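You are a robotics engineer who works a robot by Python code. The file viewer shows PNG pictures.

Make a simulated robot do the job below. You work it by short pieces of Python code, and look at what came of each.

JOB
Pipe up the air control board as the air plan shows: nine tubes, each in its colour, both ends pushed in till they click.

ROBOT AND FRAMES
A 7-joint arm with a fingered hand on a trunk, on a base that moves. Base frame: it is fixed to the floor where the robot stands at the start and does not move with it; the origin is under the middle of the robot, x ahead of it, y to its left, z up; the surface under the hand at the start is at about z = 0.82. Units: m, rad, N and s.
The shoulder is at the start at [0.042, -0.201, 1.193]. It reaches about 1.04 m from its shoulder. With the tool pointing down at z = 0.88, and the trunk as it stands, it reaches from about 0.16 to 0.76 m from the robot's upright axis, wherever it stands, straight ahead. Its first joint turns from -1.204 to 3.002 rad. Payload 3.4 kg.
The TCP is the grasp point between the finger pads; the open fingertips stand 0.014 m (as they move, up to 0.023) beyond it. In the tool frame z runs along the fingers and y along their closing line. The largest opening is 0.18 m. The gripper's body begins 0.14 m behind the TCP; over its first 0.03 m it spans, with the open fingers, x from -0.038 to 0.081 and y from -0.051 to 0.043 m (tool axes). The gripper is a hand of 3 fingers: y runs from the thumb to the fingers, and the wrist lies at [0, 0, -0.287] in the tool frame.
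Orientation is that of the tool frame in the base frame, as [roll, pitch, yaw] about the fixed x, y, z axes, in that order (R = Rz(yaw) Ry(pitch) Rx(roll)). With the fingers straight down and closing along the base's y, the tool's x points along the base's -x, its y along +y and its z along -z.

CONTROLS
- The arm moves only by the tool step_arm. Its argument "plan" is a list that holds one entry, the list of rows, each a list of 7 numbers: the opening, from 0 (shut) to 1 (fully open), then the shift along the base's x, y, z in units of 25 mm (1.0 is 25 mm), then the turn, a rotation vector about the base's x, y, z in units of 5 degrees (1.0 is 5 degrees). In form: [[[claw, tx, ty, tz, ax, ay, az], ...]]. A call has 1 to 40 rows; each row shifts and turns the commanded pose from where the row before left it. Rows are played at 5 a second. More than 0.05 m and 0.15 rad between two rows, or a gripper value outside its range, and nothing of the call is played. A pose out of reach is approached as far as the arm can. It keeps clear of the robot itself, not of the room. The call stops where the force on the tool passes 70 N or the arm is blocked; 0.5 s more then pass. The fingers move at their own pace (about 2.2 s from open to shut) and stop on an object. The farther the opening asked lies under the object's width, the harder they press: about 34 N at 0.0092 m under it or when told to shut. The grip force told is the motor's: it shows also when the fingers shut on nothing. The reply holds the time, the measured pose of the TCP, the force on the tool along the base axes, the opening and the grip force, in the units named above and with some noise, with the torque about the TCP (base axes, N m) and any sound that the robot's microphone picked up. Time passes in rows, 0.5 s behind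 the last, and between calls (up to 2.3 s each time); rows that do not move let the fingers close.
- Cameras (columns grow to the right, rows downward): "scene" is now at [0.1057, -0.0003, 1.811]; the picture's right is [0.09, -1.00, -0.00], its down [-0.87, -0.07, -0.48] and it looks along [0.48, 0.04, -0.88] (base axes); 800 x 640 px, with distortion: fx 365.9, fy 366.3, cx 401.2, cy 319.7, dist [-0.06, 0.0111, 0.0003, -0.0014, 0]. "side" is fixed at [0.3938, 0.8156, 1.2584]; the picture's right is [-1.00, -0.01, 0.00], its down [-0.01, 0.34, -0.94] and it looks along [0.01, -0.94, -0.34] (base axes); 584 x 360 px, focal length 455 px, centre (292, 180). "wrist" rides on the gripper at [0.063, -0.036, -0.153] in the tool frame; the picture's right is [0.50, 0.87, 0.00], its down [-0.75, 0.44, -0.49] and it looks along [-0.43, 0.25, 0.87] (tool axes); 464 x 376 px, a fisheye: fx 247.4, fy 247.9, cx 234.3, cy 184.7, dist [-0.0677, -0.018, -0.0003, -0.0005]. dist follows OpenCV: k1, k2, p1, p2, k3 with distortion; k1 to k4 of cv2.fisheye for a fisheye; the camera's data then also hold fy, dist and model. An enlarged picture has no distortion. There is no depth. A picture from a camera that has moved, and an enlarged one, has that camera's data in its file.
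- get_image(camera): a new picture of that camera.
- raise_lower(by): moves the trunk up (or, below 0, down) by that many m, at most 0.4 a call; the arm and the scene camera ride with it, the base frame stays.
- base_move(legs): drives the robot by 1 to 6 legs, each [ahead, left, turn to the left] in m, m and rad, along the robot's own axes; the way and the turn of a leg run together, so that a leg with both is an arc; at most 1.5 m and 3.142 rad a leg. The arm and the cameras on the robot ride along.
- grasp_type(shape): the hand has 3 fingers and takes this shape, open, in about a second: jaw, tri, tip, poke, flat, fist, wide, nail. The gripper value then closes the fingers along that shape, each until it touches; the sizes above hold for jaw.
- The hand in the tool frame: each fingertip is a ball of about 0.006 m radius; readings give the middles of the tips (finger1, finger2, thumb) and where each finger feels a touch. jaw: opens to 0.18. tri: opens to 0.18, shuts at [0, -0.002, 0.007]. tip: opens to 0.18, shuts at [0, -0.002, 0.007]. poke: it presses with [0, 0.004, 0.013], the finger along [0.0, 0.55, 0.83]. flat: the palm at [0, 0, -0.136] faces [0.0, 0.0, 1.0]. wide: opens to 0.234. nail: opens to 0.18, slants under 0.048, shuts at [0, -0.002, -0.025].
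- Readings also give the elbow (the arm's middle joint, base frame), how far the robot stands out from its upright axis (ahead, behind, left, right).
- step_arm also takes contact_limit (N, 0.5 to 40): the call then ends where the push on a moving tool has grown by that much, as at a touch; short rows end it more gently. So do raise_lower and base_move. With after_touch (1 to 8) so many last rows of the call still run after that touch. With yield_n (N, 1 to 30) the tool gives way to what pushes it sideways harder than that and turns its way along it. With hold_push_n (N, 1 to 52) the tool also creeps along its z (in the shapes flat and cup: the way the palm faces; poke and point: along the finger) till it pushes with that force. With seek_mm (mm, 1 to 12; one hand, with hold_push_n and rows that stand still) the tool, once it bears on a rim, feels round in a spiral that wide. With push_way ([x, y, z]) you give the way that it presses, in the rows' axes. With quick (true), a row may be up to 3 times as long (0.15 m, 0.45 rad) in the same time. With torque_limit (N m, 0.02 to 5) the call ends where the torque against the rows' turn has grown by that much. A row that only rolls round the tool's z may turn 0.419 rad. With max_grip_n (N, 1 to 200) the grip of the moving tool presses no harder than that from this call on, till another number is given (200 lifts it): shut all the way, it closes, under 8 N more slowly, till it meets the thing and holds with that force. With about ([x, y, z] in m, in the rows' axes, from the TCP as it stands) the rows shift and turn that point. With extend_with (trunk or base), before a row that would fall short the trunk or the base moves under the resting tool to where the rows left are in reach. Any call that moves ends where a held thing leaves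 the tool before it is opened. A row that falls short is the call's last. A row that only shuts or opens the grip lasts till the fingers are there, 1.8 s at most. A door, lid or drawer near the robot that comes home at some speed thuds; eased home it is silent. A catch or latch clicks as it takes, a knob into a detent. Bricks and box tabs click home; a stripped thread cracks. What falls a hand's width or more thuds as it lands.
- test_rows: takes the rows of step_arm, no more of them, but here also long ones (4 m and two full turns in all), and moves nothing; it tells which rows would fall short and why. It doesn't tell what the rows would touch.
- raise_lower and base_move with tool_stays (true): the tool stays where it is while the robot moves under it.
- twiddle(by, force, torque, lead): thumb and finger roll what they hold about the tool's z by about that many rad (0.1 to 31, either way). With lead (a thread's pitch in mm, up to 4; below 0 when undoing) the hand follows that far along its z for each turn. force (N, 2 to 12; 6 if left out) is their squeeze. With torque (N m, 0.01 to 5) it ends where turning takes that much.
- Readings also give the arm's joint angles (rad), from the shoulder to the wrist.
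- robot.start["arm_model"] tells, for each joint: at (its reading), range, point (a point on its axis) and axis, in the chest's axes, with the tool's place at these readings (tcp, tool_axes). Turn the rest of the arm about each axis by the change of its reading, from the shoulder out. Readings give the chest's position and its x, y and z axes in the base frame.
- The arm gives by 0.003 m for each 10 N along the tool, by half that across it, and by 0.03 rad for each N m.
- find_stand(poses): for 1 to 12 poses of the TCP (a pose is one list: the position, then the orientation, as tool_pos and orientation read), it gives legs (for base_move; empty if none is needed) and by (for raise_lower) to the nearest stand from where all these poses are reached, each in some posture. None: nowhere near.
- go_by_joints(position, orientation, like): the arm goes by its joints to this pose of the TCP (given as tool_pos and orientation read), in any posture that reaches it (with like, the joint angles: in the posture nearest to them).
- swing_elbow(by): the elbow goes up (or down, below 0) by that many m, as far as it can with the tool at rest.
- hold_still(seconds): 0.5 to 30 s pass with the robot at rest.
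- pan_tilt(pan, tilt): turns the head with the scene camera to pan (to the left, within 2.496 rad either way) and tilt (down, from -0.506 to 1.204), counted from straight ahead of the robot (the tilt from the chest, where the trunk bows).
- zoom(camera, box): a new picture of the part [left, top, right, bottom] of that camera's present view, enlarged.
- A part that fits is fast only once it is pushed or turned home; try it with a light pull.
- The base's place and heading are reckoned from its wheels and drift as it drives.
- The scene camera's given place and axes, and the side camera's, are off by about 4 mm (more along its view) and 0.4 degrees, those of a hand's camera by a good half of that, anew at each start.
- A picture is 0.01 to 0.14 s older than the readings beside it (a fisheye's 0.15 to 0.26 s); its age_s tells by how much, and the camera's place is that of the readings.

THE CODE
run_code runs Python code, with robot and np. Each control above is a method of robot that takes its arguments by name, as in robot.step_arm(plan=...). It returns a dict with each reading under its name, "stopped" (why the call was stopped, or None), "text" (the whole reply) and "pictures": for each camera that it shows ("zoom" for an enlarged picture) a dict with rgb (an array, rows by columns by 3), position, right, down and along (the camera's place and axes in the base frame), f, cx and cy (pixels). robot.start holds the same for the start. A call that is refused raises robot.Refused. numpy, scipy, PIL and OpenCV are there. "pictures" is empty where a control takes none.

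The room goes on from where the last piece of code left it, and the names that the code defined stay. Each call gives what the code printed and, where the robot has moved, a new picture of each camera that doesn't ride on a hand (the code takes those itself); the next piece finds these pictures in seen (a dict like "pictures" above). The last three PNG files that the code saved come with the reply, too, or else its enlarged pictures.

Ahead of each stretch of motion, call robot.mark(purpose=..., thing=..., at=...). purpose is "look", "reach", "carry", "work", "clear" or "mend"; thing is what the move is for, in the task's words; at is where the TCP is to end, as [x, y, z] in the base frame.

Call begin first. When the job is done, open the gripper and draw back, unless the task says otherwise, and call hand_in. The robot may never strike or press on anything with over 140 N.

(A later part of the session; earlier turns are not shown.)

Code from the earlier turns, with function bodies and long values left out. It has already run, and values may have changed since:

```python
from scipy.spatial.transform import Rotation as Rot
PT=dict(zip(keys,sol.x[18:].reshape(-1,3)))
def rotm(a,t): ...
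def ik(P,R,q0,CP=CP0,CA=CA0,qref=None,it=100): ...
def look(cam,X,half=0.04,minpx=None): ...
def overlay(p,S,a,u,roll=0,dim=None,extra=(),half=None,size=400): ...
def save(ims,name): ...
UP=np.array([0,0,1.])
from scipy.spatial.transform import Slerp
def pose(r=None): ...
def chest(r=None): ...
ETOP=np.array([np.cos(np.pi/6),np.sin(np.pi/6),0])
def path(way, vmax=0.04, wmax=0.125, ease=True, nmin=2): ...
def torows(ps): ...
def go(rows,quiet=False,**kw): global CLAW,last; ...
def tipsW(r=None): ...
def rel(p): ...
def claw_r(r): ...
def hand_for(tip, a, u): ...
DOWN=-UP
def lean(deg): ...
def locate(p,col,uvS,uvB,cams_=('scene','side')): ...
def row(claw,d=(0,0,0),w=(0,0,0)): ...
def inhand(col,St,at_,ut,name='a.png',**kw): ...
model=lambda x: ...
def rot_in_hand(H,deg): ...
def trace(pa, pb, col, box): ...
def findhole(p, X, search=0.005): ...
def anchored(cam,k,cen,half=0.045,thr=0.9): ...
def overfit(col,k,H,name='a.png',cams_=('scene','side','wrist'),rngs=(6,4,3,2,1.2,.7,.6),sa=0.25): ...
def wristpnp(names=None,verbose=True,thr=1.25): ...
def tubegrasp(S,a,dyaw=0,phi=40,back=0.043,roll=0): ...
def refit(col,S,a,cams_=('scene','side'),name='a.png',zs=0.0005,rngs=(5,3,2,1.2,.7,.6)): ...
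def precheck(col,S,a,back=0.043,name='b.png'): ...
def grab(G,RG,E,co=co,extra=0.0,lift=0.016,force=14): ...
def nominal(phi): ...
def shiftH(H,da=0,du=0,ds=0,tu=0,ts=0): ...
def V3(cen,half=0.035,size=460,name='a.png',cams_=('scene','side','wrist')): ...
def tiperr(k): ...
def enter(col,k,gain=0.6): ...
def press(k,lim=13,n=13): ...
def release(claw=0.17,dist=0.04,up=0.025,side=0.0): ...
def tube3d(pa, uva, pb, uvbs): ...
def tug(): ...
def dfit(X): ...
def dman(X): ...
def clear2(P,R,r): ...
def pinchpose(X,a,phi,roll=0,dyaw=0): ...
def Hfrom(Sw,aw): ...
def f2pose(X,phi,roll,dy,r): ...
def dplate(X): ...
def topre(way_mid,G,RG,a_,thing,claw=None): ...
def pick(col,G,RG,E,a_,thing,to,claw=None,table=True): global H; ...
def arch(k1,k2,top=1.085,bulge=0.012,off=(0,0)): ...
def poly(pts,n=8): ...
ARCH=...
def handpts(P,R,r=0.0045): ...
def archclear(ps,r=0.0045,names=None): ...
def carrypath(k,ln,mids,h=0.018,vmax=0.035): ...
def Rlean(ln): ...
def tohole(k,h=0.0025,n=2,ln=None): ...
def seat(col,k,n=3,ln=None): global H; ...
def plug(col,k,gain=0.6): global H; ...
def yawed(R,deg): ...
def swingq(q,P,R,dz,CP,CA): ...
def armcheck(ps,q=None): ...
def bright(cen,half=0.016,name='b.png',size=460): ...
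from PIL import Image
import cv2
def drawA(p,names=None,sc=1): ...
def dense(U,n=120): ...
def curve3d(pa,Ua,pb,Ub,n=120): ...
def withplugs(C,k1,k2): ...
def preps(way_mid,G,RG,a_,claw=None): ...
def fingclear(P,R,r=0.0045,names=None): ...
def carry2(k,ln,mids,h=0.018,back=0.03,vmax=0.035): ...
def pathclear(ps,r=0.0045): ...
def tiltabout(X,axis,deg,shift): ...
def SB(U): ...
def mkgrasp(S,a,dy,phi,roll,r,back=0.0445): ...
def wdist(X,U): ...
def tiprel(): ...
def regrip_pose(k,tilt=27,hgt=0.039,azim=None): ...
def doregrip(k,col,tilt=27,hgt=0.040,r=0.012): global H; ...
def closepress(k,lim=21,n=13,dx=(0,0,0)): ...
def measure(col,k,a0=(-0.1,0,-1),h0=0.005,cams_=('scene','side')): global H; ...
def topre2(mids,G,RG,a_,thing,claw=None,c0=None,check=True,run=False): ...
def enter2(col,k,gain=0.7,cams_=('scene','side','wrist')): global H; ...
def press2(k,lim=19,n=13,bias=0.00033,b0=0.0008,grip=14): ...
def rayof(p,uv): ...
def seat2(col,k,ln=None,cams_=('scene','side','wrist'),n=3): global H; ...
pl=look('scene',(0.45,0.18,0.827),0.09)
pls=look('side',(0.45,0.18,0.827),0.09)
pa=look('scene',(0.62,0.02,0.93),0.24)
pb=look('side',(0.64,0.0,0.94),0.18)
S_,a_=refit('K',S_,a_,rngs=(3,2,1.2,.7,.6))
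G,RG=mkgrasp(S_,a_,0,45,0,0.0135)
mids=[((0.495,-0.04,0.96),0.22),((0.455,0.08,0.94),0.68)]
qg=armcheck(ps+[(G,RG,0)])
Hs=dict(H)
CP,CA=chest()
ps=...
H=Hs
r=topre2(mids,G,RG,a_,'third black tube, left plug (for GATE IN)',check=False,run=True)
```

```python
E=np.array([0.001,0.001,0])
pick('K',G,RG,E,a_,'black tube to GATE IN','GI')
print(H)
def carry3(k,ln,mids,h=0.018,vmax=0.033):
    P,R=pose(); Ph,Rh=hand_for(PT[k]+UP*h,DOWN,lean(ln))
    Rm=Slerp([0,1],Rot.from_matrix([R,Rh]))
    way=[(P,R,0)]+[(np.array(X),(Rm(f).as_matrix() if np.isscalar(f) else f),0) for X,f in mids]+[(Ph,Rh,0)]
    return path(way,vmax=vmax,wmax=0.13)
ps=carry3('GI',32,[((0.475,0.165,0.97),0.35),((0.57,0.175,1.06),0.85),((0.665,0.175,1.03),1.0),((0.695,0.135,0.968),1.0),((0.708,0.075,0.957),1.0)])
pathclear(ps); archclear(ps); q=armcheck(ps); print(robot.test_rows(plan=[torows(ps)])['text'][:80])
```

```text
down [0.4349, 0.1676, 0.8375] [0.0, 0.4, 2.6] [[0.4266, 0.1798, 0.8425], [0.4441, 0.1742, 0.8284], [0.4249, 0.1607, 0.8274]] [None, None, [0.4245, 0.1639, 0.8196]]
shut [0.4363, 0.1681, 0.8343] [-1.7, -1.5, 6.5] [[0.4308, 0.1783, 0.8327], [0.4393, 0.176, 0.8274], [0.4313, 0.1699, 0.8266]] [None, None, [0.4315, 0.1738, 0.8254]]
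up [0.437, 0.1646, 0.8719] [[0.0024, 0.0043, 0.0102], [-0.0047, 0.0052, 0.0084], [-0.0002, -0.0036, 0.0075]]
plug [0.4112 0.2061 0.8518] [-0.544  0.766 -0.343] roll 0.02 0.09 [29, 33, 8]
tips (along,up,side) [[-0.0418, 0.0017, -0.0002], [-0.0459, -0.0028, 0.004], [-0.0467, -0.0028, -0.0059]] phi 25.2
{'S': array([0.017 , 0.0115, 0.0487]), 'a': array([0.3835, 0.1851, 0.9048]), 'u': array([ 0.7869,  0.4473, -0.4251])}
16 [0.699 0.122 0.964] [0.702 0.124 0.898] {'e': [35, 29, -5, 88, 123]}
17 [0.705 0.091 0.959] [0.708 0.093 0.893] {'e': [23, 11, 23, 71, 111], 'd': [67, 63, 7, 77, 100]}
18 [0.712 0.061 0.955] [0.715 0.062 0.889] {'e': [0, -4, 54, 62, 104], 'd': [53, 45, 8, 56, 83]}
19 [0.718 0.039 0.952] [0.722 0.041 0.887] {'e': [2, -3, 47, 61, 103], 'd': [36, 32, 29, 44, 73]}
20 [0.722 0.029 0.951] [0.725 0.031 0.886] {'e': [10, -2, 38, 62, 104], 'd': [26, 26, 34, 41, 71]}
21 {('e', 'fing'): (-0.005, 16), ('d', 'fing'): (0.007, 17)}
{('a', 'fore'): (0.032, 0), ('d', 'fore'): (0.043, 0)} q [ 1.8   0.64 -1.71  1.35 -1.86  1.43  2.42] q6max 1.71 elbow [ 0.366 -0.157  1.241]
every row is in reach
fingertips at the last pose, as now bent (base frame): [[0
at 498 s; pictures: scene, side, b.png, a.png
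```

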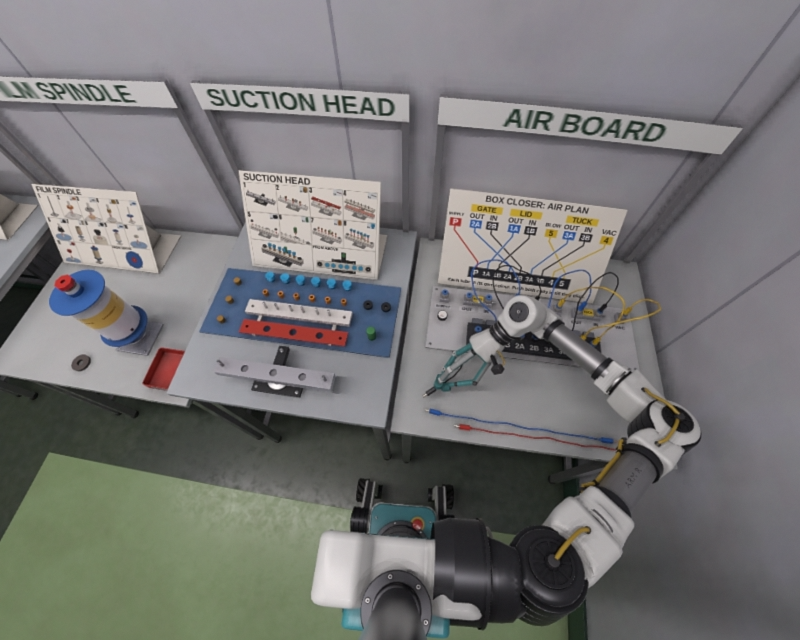

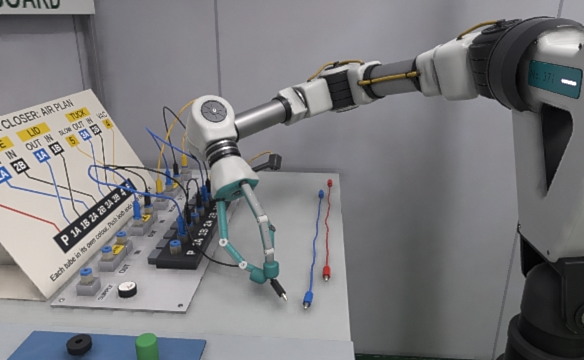

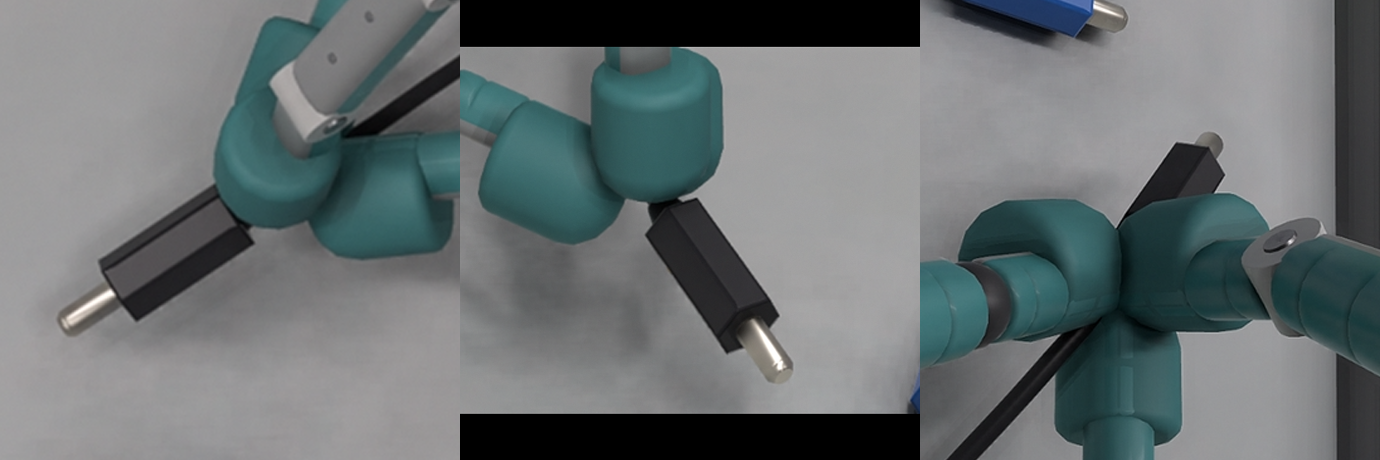

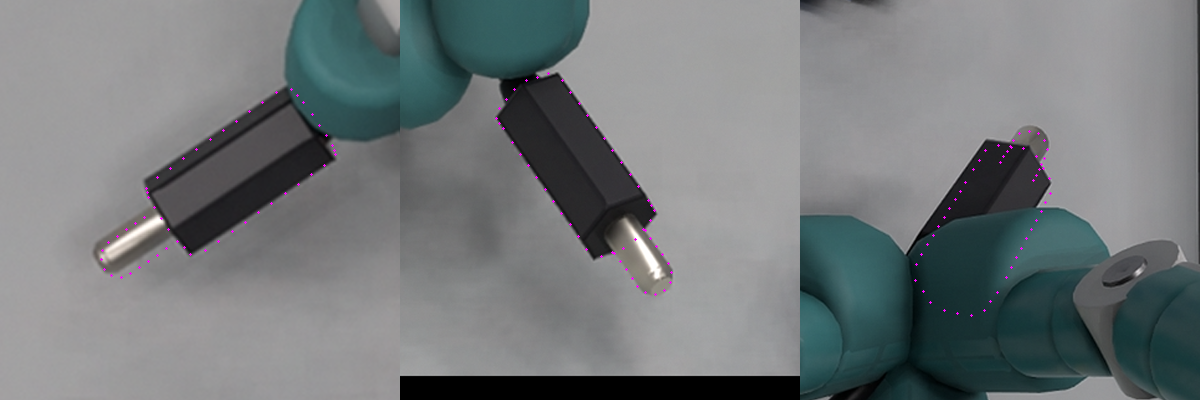

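```python
def Hvert(H,phi):
    # expected hold once the plug hangs upright: swung about the pinch to this angle from the fingers
    z=np.array([0,0,1.]); cur=np.degrees(np.arccos(H['a']@z)); ax=np.cross(z,ETOP); Q=rotm(ax,np.radians(phi-cur)); piv=H['S']-H['a']*0.040
    return dict(S=piv+Q@(H['S']-piv),a=Q@H['a'],u=Q@H['u'])
H=Hvert(H,35); print(H)
ps=carry3('GI',28,[((0.47,0.15,0.975),0.3),((0.555,0.095,1.09),0.75),((0.655,0.018,1.11),1.0),((0.693,0.002,1.06),1.0),((0.703,0.008,0.985),1.0)])
pathclear(ps); archclear(ps); q=armcheck(ps)
tips=np.array([p[0]+p[1]@(H['S']+H['a']*s) for p in ps for s in (0.013,-0.01,-0.03)])
print({k:np.linalg.norm(tips[:,None]-ARCH[k][None],axis=2).min().round(3) for k in ('d','e','a')})
```

```text
{'S': array([0.0221, 0.0144, 0.0453]), 'a': array([0.5115, 0.259 , 0.8193]), 'u': array([ 0.7128,  0.4046, -0.5729])}
17 [0.7   0.005 1.007] [0.705 0.005 0.942] {'d': [4, 18, 36, 88, 123]}
18 [0.705 0.01  0.977] [0.711 0.011 0.912] {'e': [30, 24, 36, 88, 127], 'd': [6, -1, 39, 58, 95]}
19 [0.715 0.023 0.959] [0.72  0.023 0.894] {'e': [10, 8, 40, 64, 104], 'd': [26, 15, 38, 40, 74]}
20 [0.72  0.03  0.951] [0.725 0.031 0.886] {'e': [0, 3, 42, 53, 92], 'd': [32, 26, 35, 34, 64]}
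21 {('e', 'fing'): (-0.0, 20), ('d', 'fing'): (-0.001, 18), ('d', 'body'): (0.034, 20)}
{('a', 'fore'): (0.032, 0), ('d', 'fore'): (0.043, 0)} q [ 1.77  0.68 -1.68  1.53 -2.08  1.43  2.52] q6max 1.76 elbow [ 0.359 -0.169  1.229]
{'d': np.float64(0.041), 'e': np.float64(0.047), 'a': np.float64(0.115)}
at 498 s; pictures: none, as the robot has not moved
```

```python
r=go(torows(ps)+[row(0)]*2)
H=overfit('K','GI',H,rngs=(12,8,5,3,2,1.2,0.7,0.6)); print(tiprel())
pa=look('scene',(0.68,0.02,0.96),0.24); pb=look('side',(0.68,0.02,0.98),0.2); save([pa['rgb'],cv2.resize(pb['rgb'],None,fx=1.3,fy=1.3)],'b.png')
w=robot.get_image(camera='wrist')['pictures']['wrist']; Image.fromarray(w['rgb']).resize((696,564),Image.LANCZOS).save('c.png')
```

```text
time_s: 502.5 | tool_pos: [0.7197, 0.0274, 0.9516] | orientation: [-2.831, 0.532, -3.103] | ft_force: [-0.2, -0.1, -0.1] | mean force: [0.59, 0.39, -0.3] | ft_torque: [0.0, 0.02, 0.05] | gripper_width: 0.0 | finger_force: 6.2 | fingertips: [[0.0025, 0.0032, 0.0079], [-0.005, 0.0038, 0.0075], [-0.0002, -0.0036, 0.0075]] | joint angles: [1.777, 0.681, -1.682, 1.546, -2.073, 1.445, 2.522] | elbow: [0.36, -0.1697, 1.2362] | joints allow a turn about the tool's z of: [0.524, -5.585]
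scene hole shift mm [0.1 0.1] score 1.12
side hole shift mm [0.2 0.2] score 1.31
wrist hole shift mm [-0.2 -0.5] score 1.86
tip-hole mm [-4.3 -2.3 19.1] axis [-0.112  0.063 -0.992] fit 0.06 [0, 21, 18] [-0.    -0.003 -0.001  0.128  0.     0.712]
[[-42.8   6.4   0.1]
 [-47.4   2.    4.2]
 [-46.8   2.4  -4.6]]
at 503 s; pictures: scene, side, a.png, b.png, c.png
```

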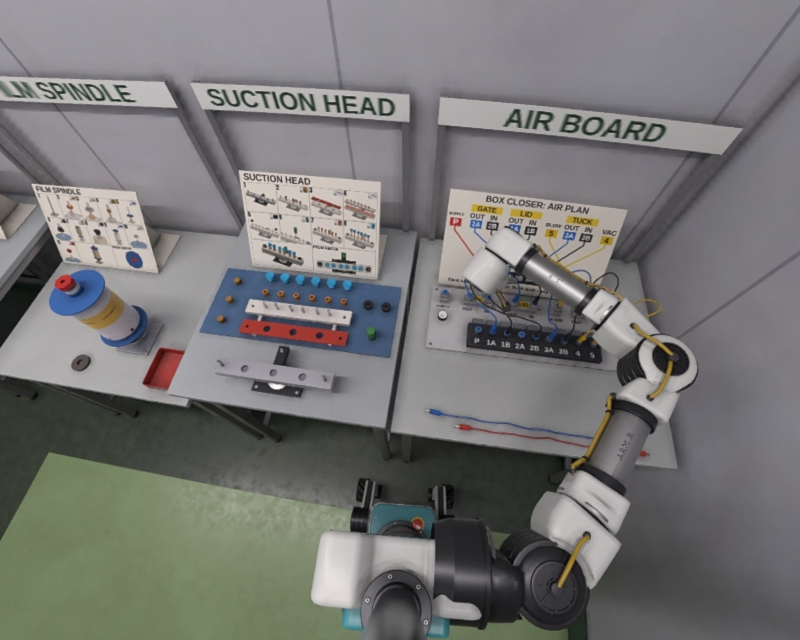

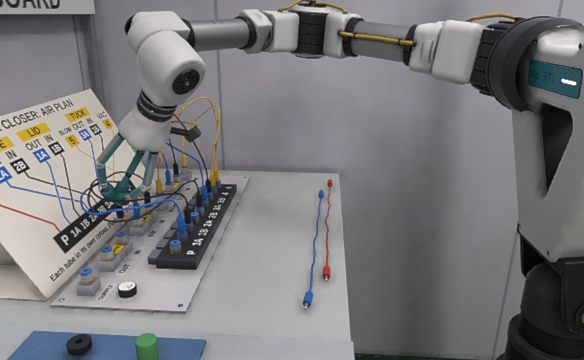

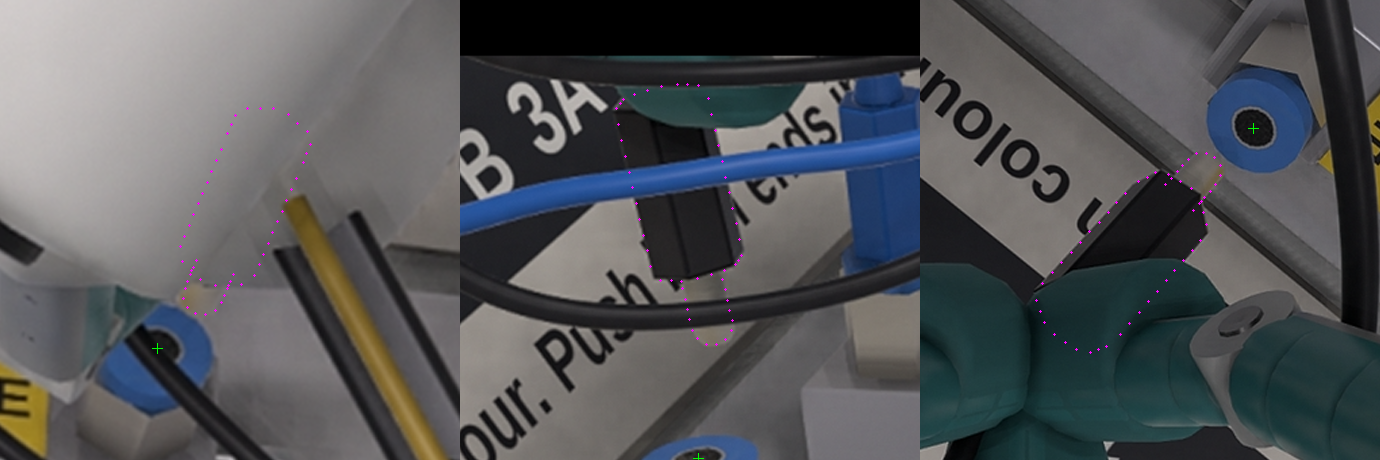

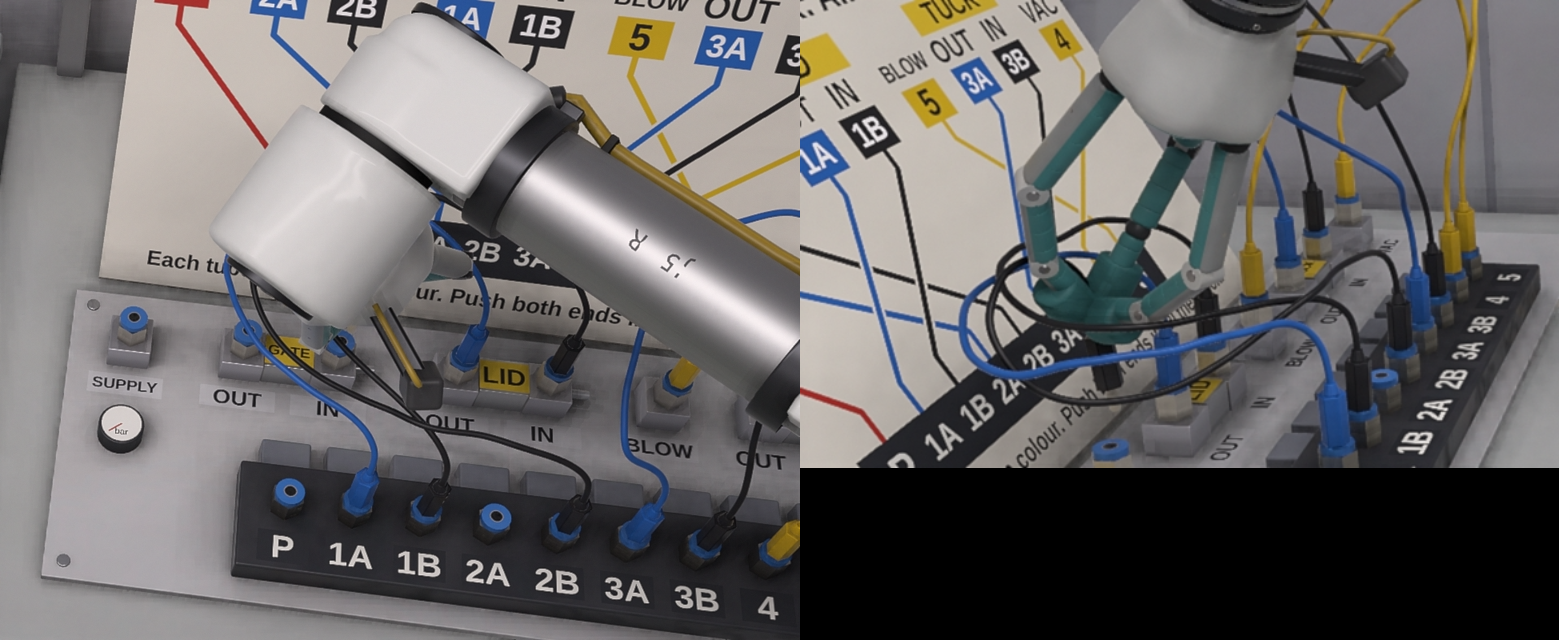

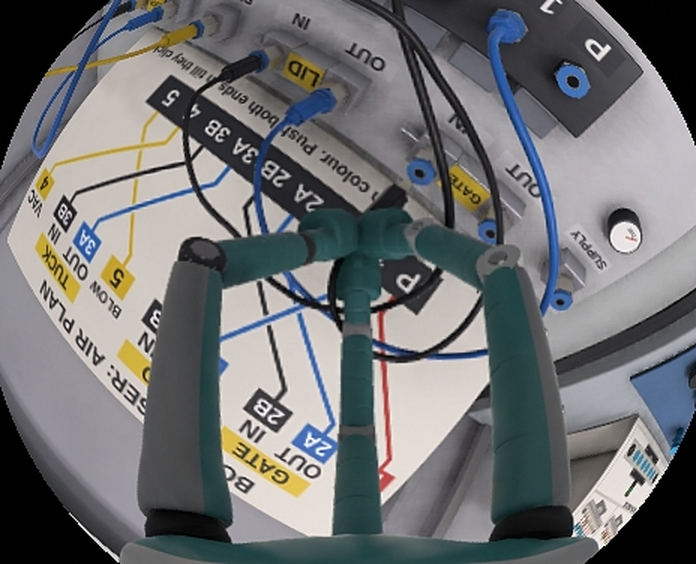

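```python
P,R=pose(); Pt,Rt=hand_for(PT['GI']+UP*0.0035,DOWN,lean(25)); armcheck([(P,R,0),(Pt,Rt,0),(Pt-UP*0.02,Rt,0)])
ok=seat2('K','GI',ln=25,cams_=('side','wrist'))
```

```text
{} q [ 1.73  0.69 -1.75  1.66 -2.26  1.38  2.64] q6max 1.43 elbow [ 0.358 -0.173  1.215]
[0.717, 0.0344, 0.934] None
side hole shift mm [0.1 0.2] score 1.1
wrist hole shift mm [ 0.2 -2.2] score 1.41
tip-hole mm [-0.5  3.   3.9] axis [-0.028  0.024 -0.999] fit 0.11 [23, 21] [-0.002 -0.     0.001  0.036  0.005  0.838]
[[-40.9   6.6  -0.7]
 [-45.6   2.4   3.4]
 [-45.    2.7  -5.4]]
check
at 504 s; pictures: scene, side, a.png, b.png
```

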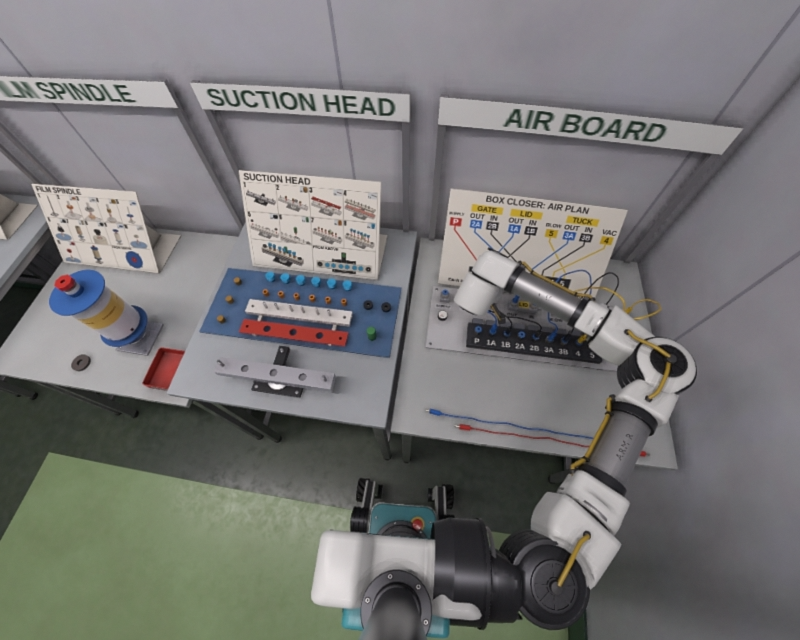

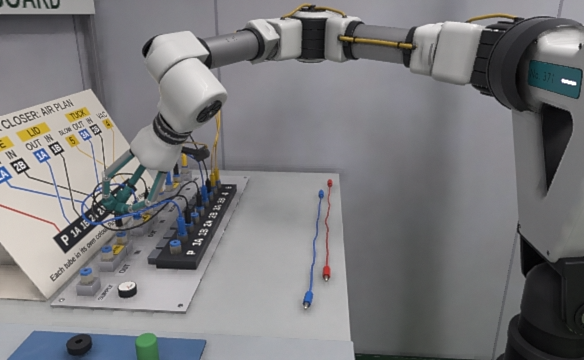

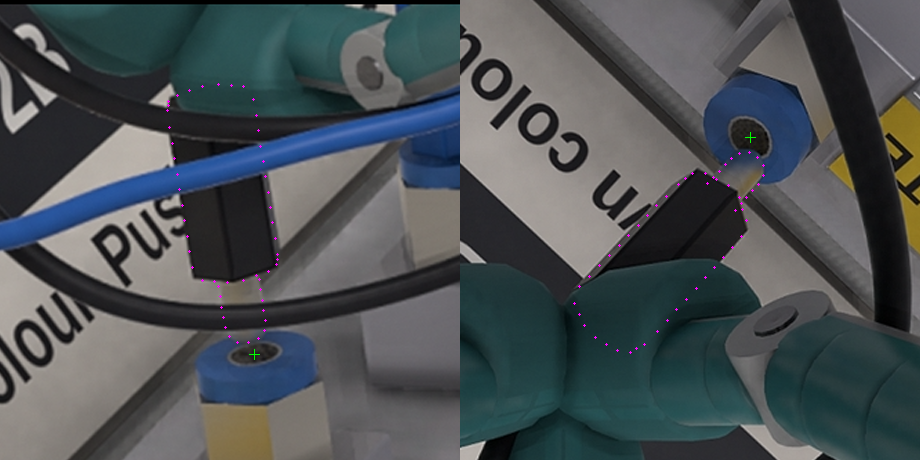

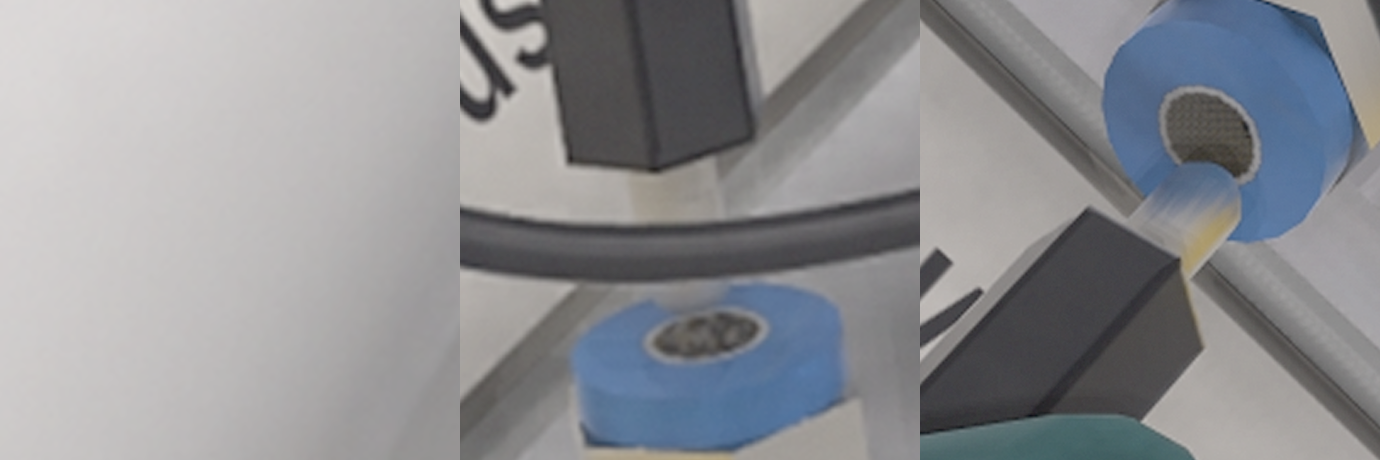

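```python
def nudge(col,k,cams_=('scene','side','wrist'),gain=0.8):
    global H
    e=tiperr(k); d=-e*gain; d[2]=min(0,0.003-e[2])
    r=go([row(0,d),row(0),row(0)],quiet=True); print(r['tool_pos'])
    H=overfit(col,k,H,name='a.png',cams_=cams_)
    e=tiperr(k); P,R=pose()
    if np.hypot(e[0],e[1])>0.0016 or e[2]<0.001: bright(PT[k]+UP*0.008); print('check'); return False
    e0=e[2]; z0=P[2]; enter2(col,k,0.6,cams_)
    if z0-pose()[0][2]-e0<0.005: print('not in'); return False
    return press2(k,n=12)
ok=nudge('K','GI',('side','wrist'))
```

```text
[0.7189, 0.0339, 0.9346]
side hole shift mm [0.1 0.2] score 1.12
wrist hole shift mm [ 0.1 -0.2] score 1.44
tip-hole mm [0.6 0.5 3.4] axis [-0.015 -0.015 -1.   ] fit 0.09 [24, 20] [ 0.001  0.001 -0.001 -0.031 -0.028  0.853]
time_s: 506.9 | tool_pos: [0.7179, 0.0324, 0.9242] | orientation: [-2.75, 0.641, -3.004] | ft_force: [1.0, 0.1, -0.4] | ft_torque: [-0.02, 0.01, 0.01] | gripper_width: 0.0 | finger_force: 12.7 | fingertips: [[0.0023, 0.0033, 0.008], [-0.005, 0.0038, 0.0075], [-0.0002, -0.0036, 0.0075]] | joint angles: [1.735, 0.695, -1.724, 1.669, -2.255, 1.405, 2.632] | elbow: [0.3597, -0.1722, 1.2148] | joints allow a turn about the tool's z of: [0.873, -5.934] | stopped in row 10: the force on the tool changed by as much as was asked; the commanded pose now lies on the row's line, as far along as the tool got
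depth 7.006198837161359
side hole shift mm [ 1.3 -0.2] score 0.3
wrist hole shift mm [ 0.9 -2. ] score 0.68
tip-hole mm [ 0.3 -1.  -7.5] axis [-0.041 -0.001 -0.999] fit 0.09 [21, 19] [ 0.    -0.002  0.     0.03   0.     0.845]
[[-42.4   7.4  -0.3]
 [-47.2   3.4   3.5]
 [-46.4   3.7  -5.3]]
time_s: 509.7 | tool_pos: [0.7148, 0.0358, 0.9105] | orientation: [-2.744, 0.656, -3.0] | ft_force: [1.3, -1.4, 16.6] | ft_torque: [-0.11, -0.14, 0.0] | gripper_width: 0.0 | finger_force: 14.1 | fingertips: [[-0.0013, 0.0022, 0.0069], [-0.0061, 0.002, 0.0081], [-0.0007, -0.005, 0.0065]] | joint angles: [1.705, 0.691, -1.728, 1.681, -2.297, 1.398, 2.665] | elbow: [0.359, -0.1722, 1.2079] | joints allow a turn about the tool's z of: [0.873, -5.934] | heard: snap
snap True
tug [0.7146, 0.034, 0.9162] [0.2, 0.1, -3.9] stopped in row 6: the force on the tool changed by as much as was asked; the commanded pose now lies on the row's line, as far along as the tool got
at 512 s; pictures: scene, side, a.png, c.png, b.png
```

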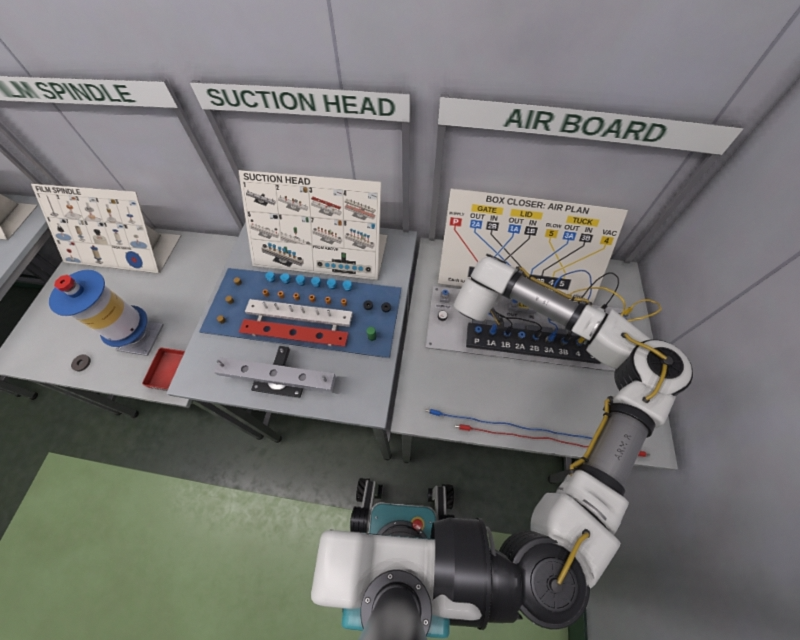

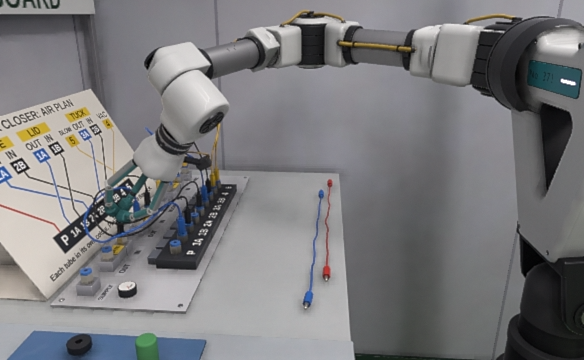

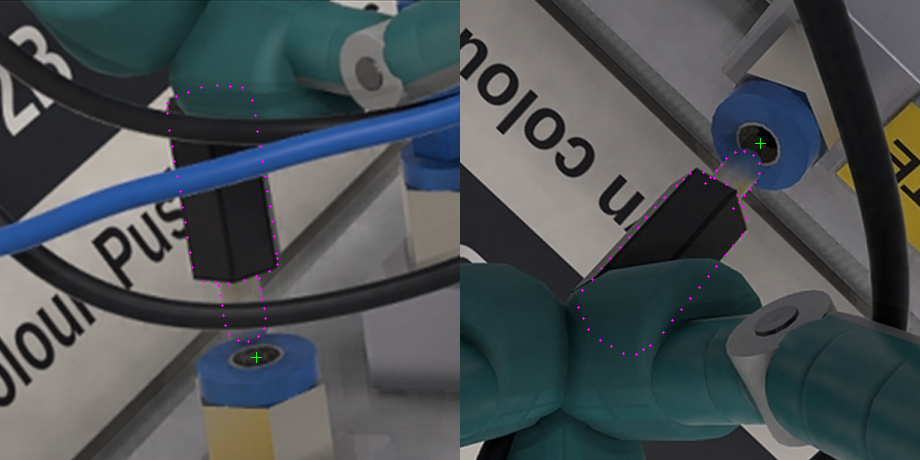

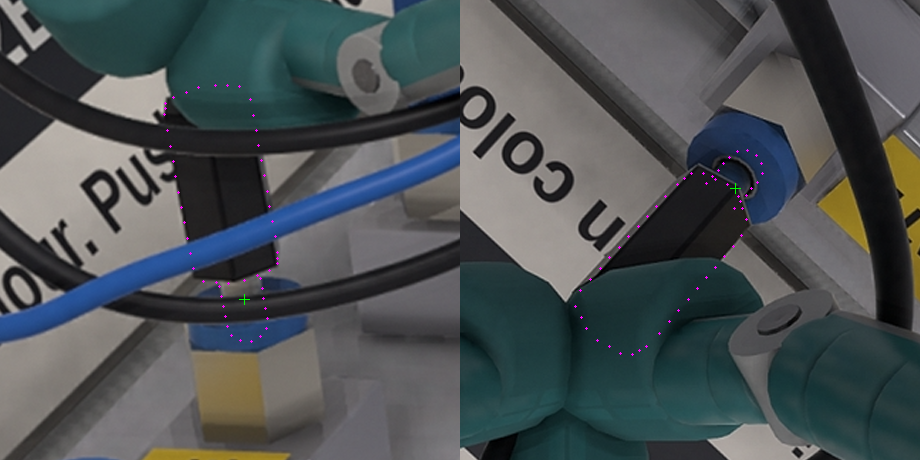

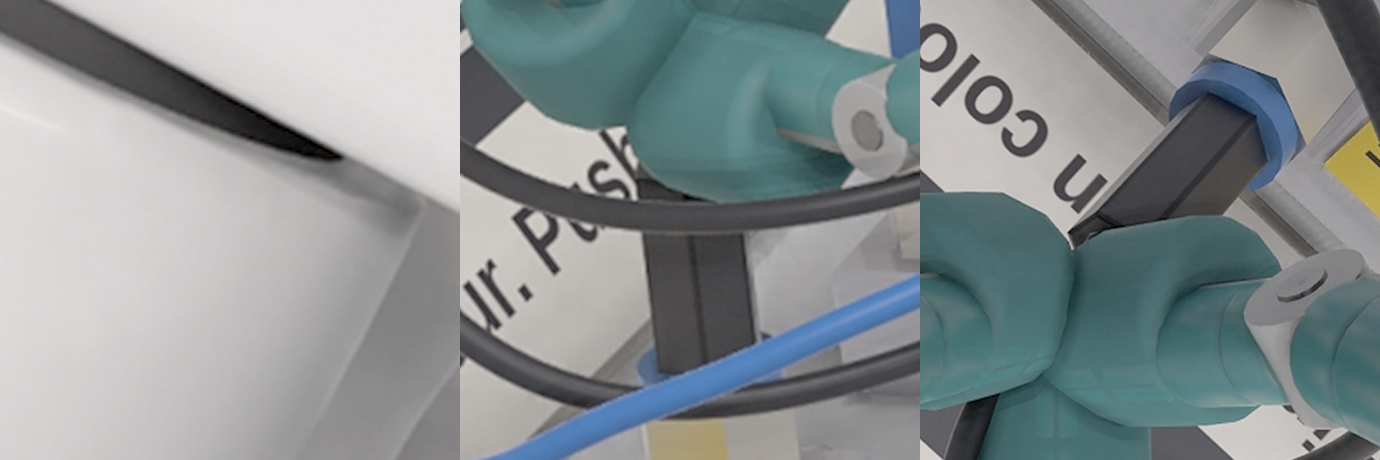

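```python
P,R=pose(); ub=-R[:,2].copy(); ub[2]=0; ub/=np.linalg.norm(ub)
d=ub*0.03+UP*0.075+np.array([0,-0.015,0])
robot.mark(purpose='clear',thing='black tube at GATE IN',at=list(map(float,P+d)))
r=go([row(0.09,-UP*0.002),row(0.09,ub*0.003+UP*0.003)]+[row(0.09,d/6)]*6,contact_limit=8)
pa=look('scene',(0.68,0.02,0.96),0.24); pb=look('side',(0.68,0.02,0.98),0.2); save([pa['rgb'],cv2.resize(pb['rgb'],None,fx=1.3,fy=1.3)],'b.png')
w=robot.get_image(camera='wrist')['pictures']['wrist']; Image.fromarray(w['rgb']).resize((696,564),Image.LANCZOS).save('c.png')
```

```text
time_s: 516.2 | tool_pos: [0.6845, 0.0348, 0.9931] | orientation: [-2.749, 0.643, -3.005] | ft_force: [1.1, 0.0, 0.4] | ft_torque: [0.02, -0.02, 0.0] | gripper_width: 0.0177 | finger_force: 0.1 | fingertips: [[0.0125, 0.0075, 0.0073], [-0.0122, 0.008, 0.0083], [0.0, -0.0149, 0.0073]] | joint angles: [1.838, 0.747, -1.669, 1.791, -2.166, 1.529, 2.615] | elbow: [0.3447, -0.19, 1.2457] | joints allow a turn about the tool's z of: [1.047, -5.76]
at 516 s; pictures: scene, side, b.png, c.png
```

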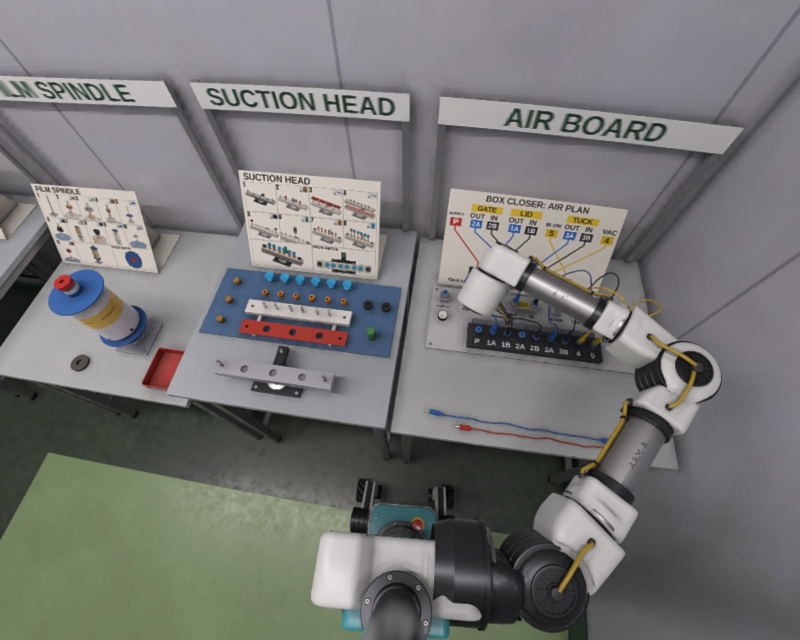

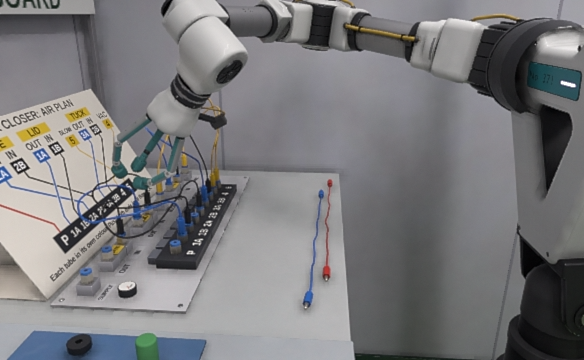

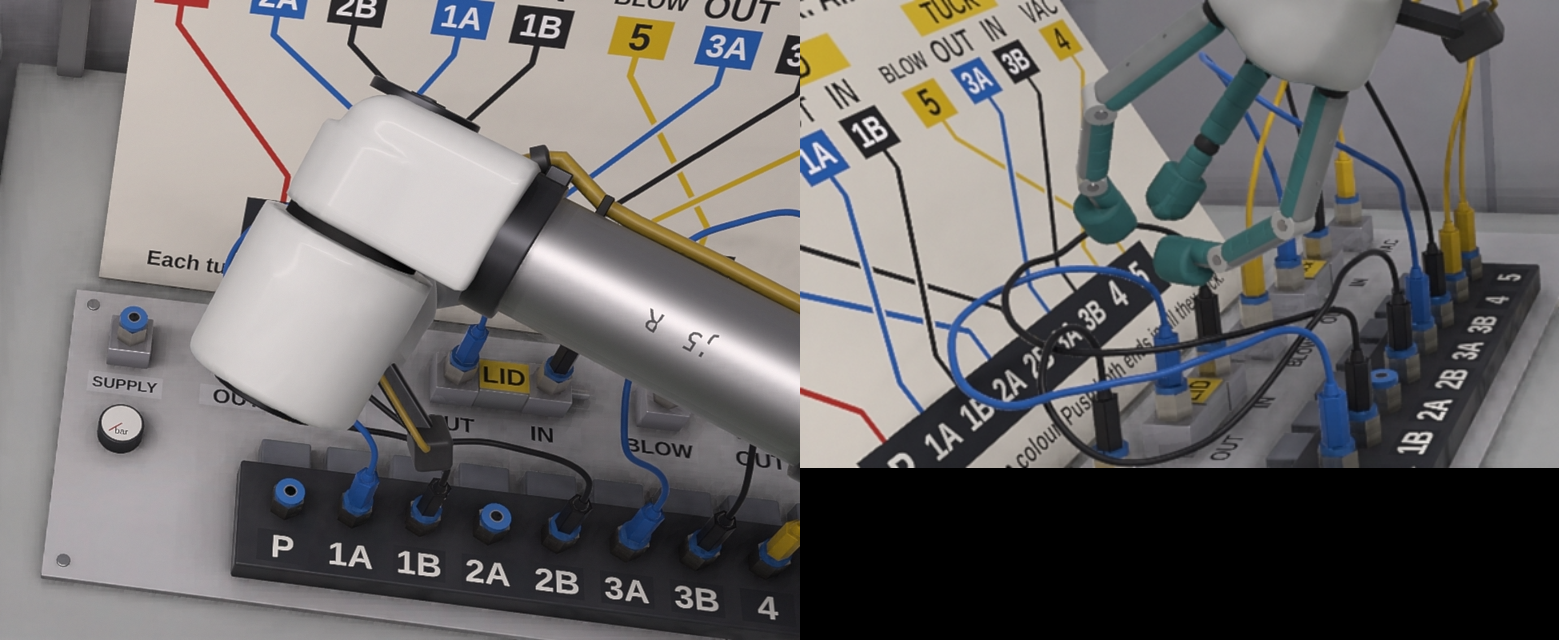

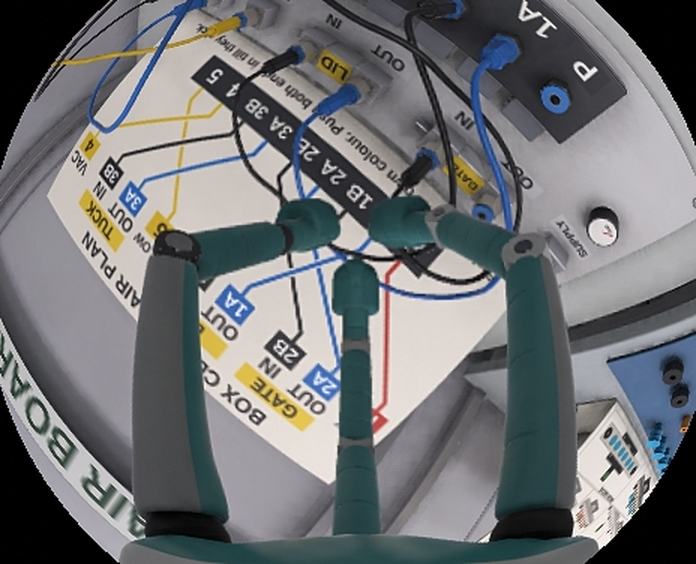

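```python
S0=np.array([0.324,-0.2915,0.8272]); a0=np.array([-0.17,-0.985,0])
pl=look('scene',S0-a0*0.03,0.09); pls=look('side',S0-a0*0.03,0.07)
save([overlay(pl,S0,a0,UP,size=640,half=0.07),overlay(pls,S0,a0,UP,size=640,half=0.05)],'b.png')
S_,a_=refit('B',S0,a0,cams_=('side',),zs=0.0002); print(S_,a_)
```

```text
plug [ 0.3231 -0.2911  0.8272 -1.6643 -0.0195  0.1403] 0.19 [27]
[ 0.3231 -0.2911  0.8272] [-0.0933 -0.9956  0.    ]
at 516 s; pictures: b.png, a.png
```

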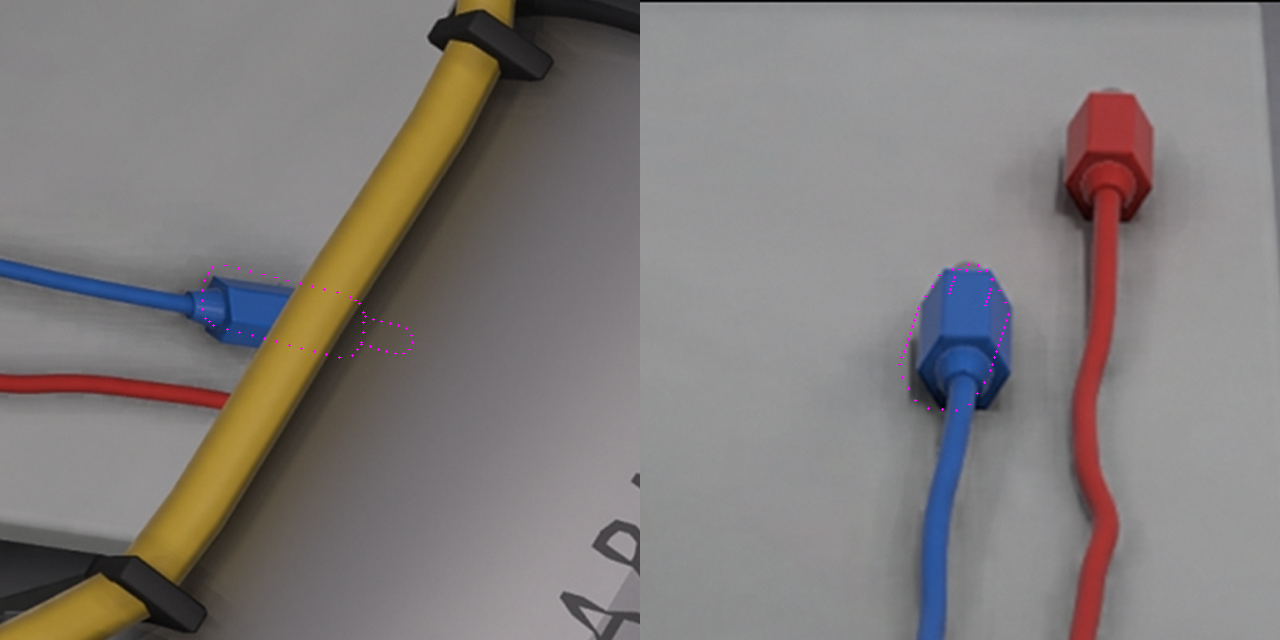

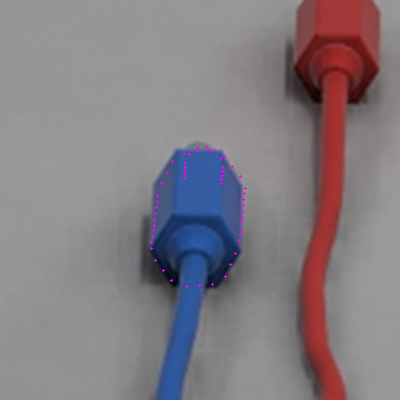

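```python
S_,a_=refit('B',np.array([0.3235,-0.2925,0.8272]),np.array([-0.07,-0.997,0]),zs=0.0002,rngs=(3,2,1.2,.7,.6)); print(S_,a_)
cl=claw_r(0.012)
G,RG=mkgrasp(S_,a_,0,44,0,0.012); print(G)
mids=[((0.635,0.035,1.02),0.04),((0.53,-0.01,1.01),0.25),((0.40,-0.13,0.96),0.65)]
ps=topre2(mids,G,RG,a_,'',claw=cl)
```

```text
plug [ 0.3236 -0.2916  0.8271 -1.646  -0.0091  0.2442] 0.2 [16, 35]
[ 0.3236 -0.2916  0.8271] [-0.0751 -0.9972  0.    ]
[ 0.3271 -0.245   0.8368]
21 {('e', 'fing'): (0.014, 0), ('d', 'fing'): (-0.003, 1)}
{} q [ 1.84  1.3  -2.14  2.22 -2.19  1.93  0.48] q6max 1.99 elbow [ 0.173 -0.316  1.2  ]
at 516 s; pictures: a.png
```

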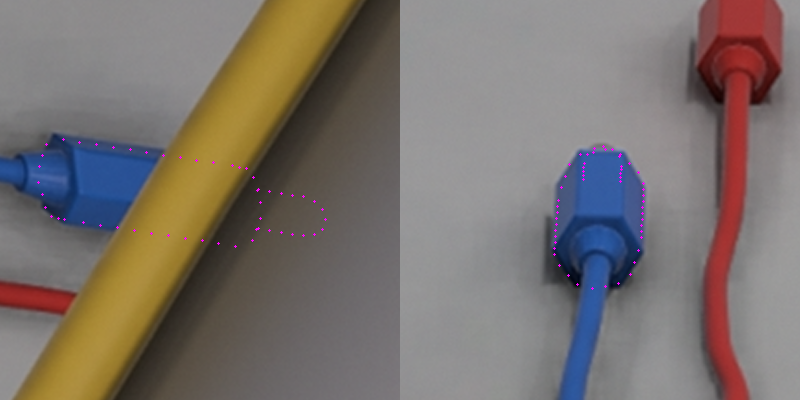

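```python
r=topre2(mids,G,RG,a_,'third blue tube, right plug (for port 2A)',claw=cl,check=False,run=True)
if r: S2,a2=precheck('B',S_,a_); print(S2-S_, tipsW())
pa=look('scene',(0.69,0.03,0.92),0.2); pb=look('side',(0.69,0.03,0.91),0.15); Image.fromarray(cv2.resize(pa['rgb'],None,fx=1.5,fy=1.5,interpolation=cv2.INTER_CUBIC)).save('a.png')
```

```text
time_s: 520.8 | tool_pos: [0.3265, -0.2429, 0.8531] | orientation: [2.667, -0.674, -0.959] | ft_force: [-0.4, 0.1, -0.1] | mean force: [0.19, 0.06, -0.36] | ft_torque: [-0.02, -0.04, -0.01] | gripper_width: 0.0118 | finger_force: 0.1 | fingertips: [[0.0104, 0.0056, 0.0071], [-0.0112, 0.0059, 0.0074], [-0.0004, -0.0117, 0.0067]] | joint angles: [1.84, 1.293, -2.135, 2.227, -2.18, 1.939, 0.496] | elbow: [0.1776, -0.3127, 1.2004] | joints allow a turn about the tool's z of: [2.618, -3.491]
PRE [ 0.3273 -0.243   0.8528]
plug [ 0.3234 -0.2913  0.8272 -1.6594 -0.0148 -0.0077] 0.04 [20]
[-0.0003  0.0003  0.    ] [[ 0.3258 -0.2562  0.8567]
 [ 0.3158 -0.2427  0.8431]
 [ 0.3364 -0.2442  0.844 ]]
at 521 s; pictures: scene, side, c.png, b.png, a.png
```

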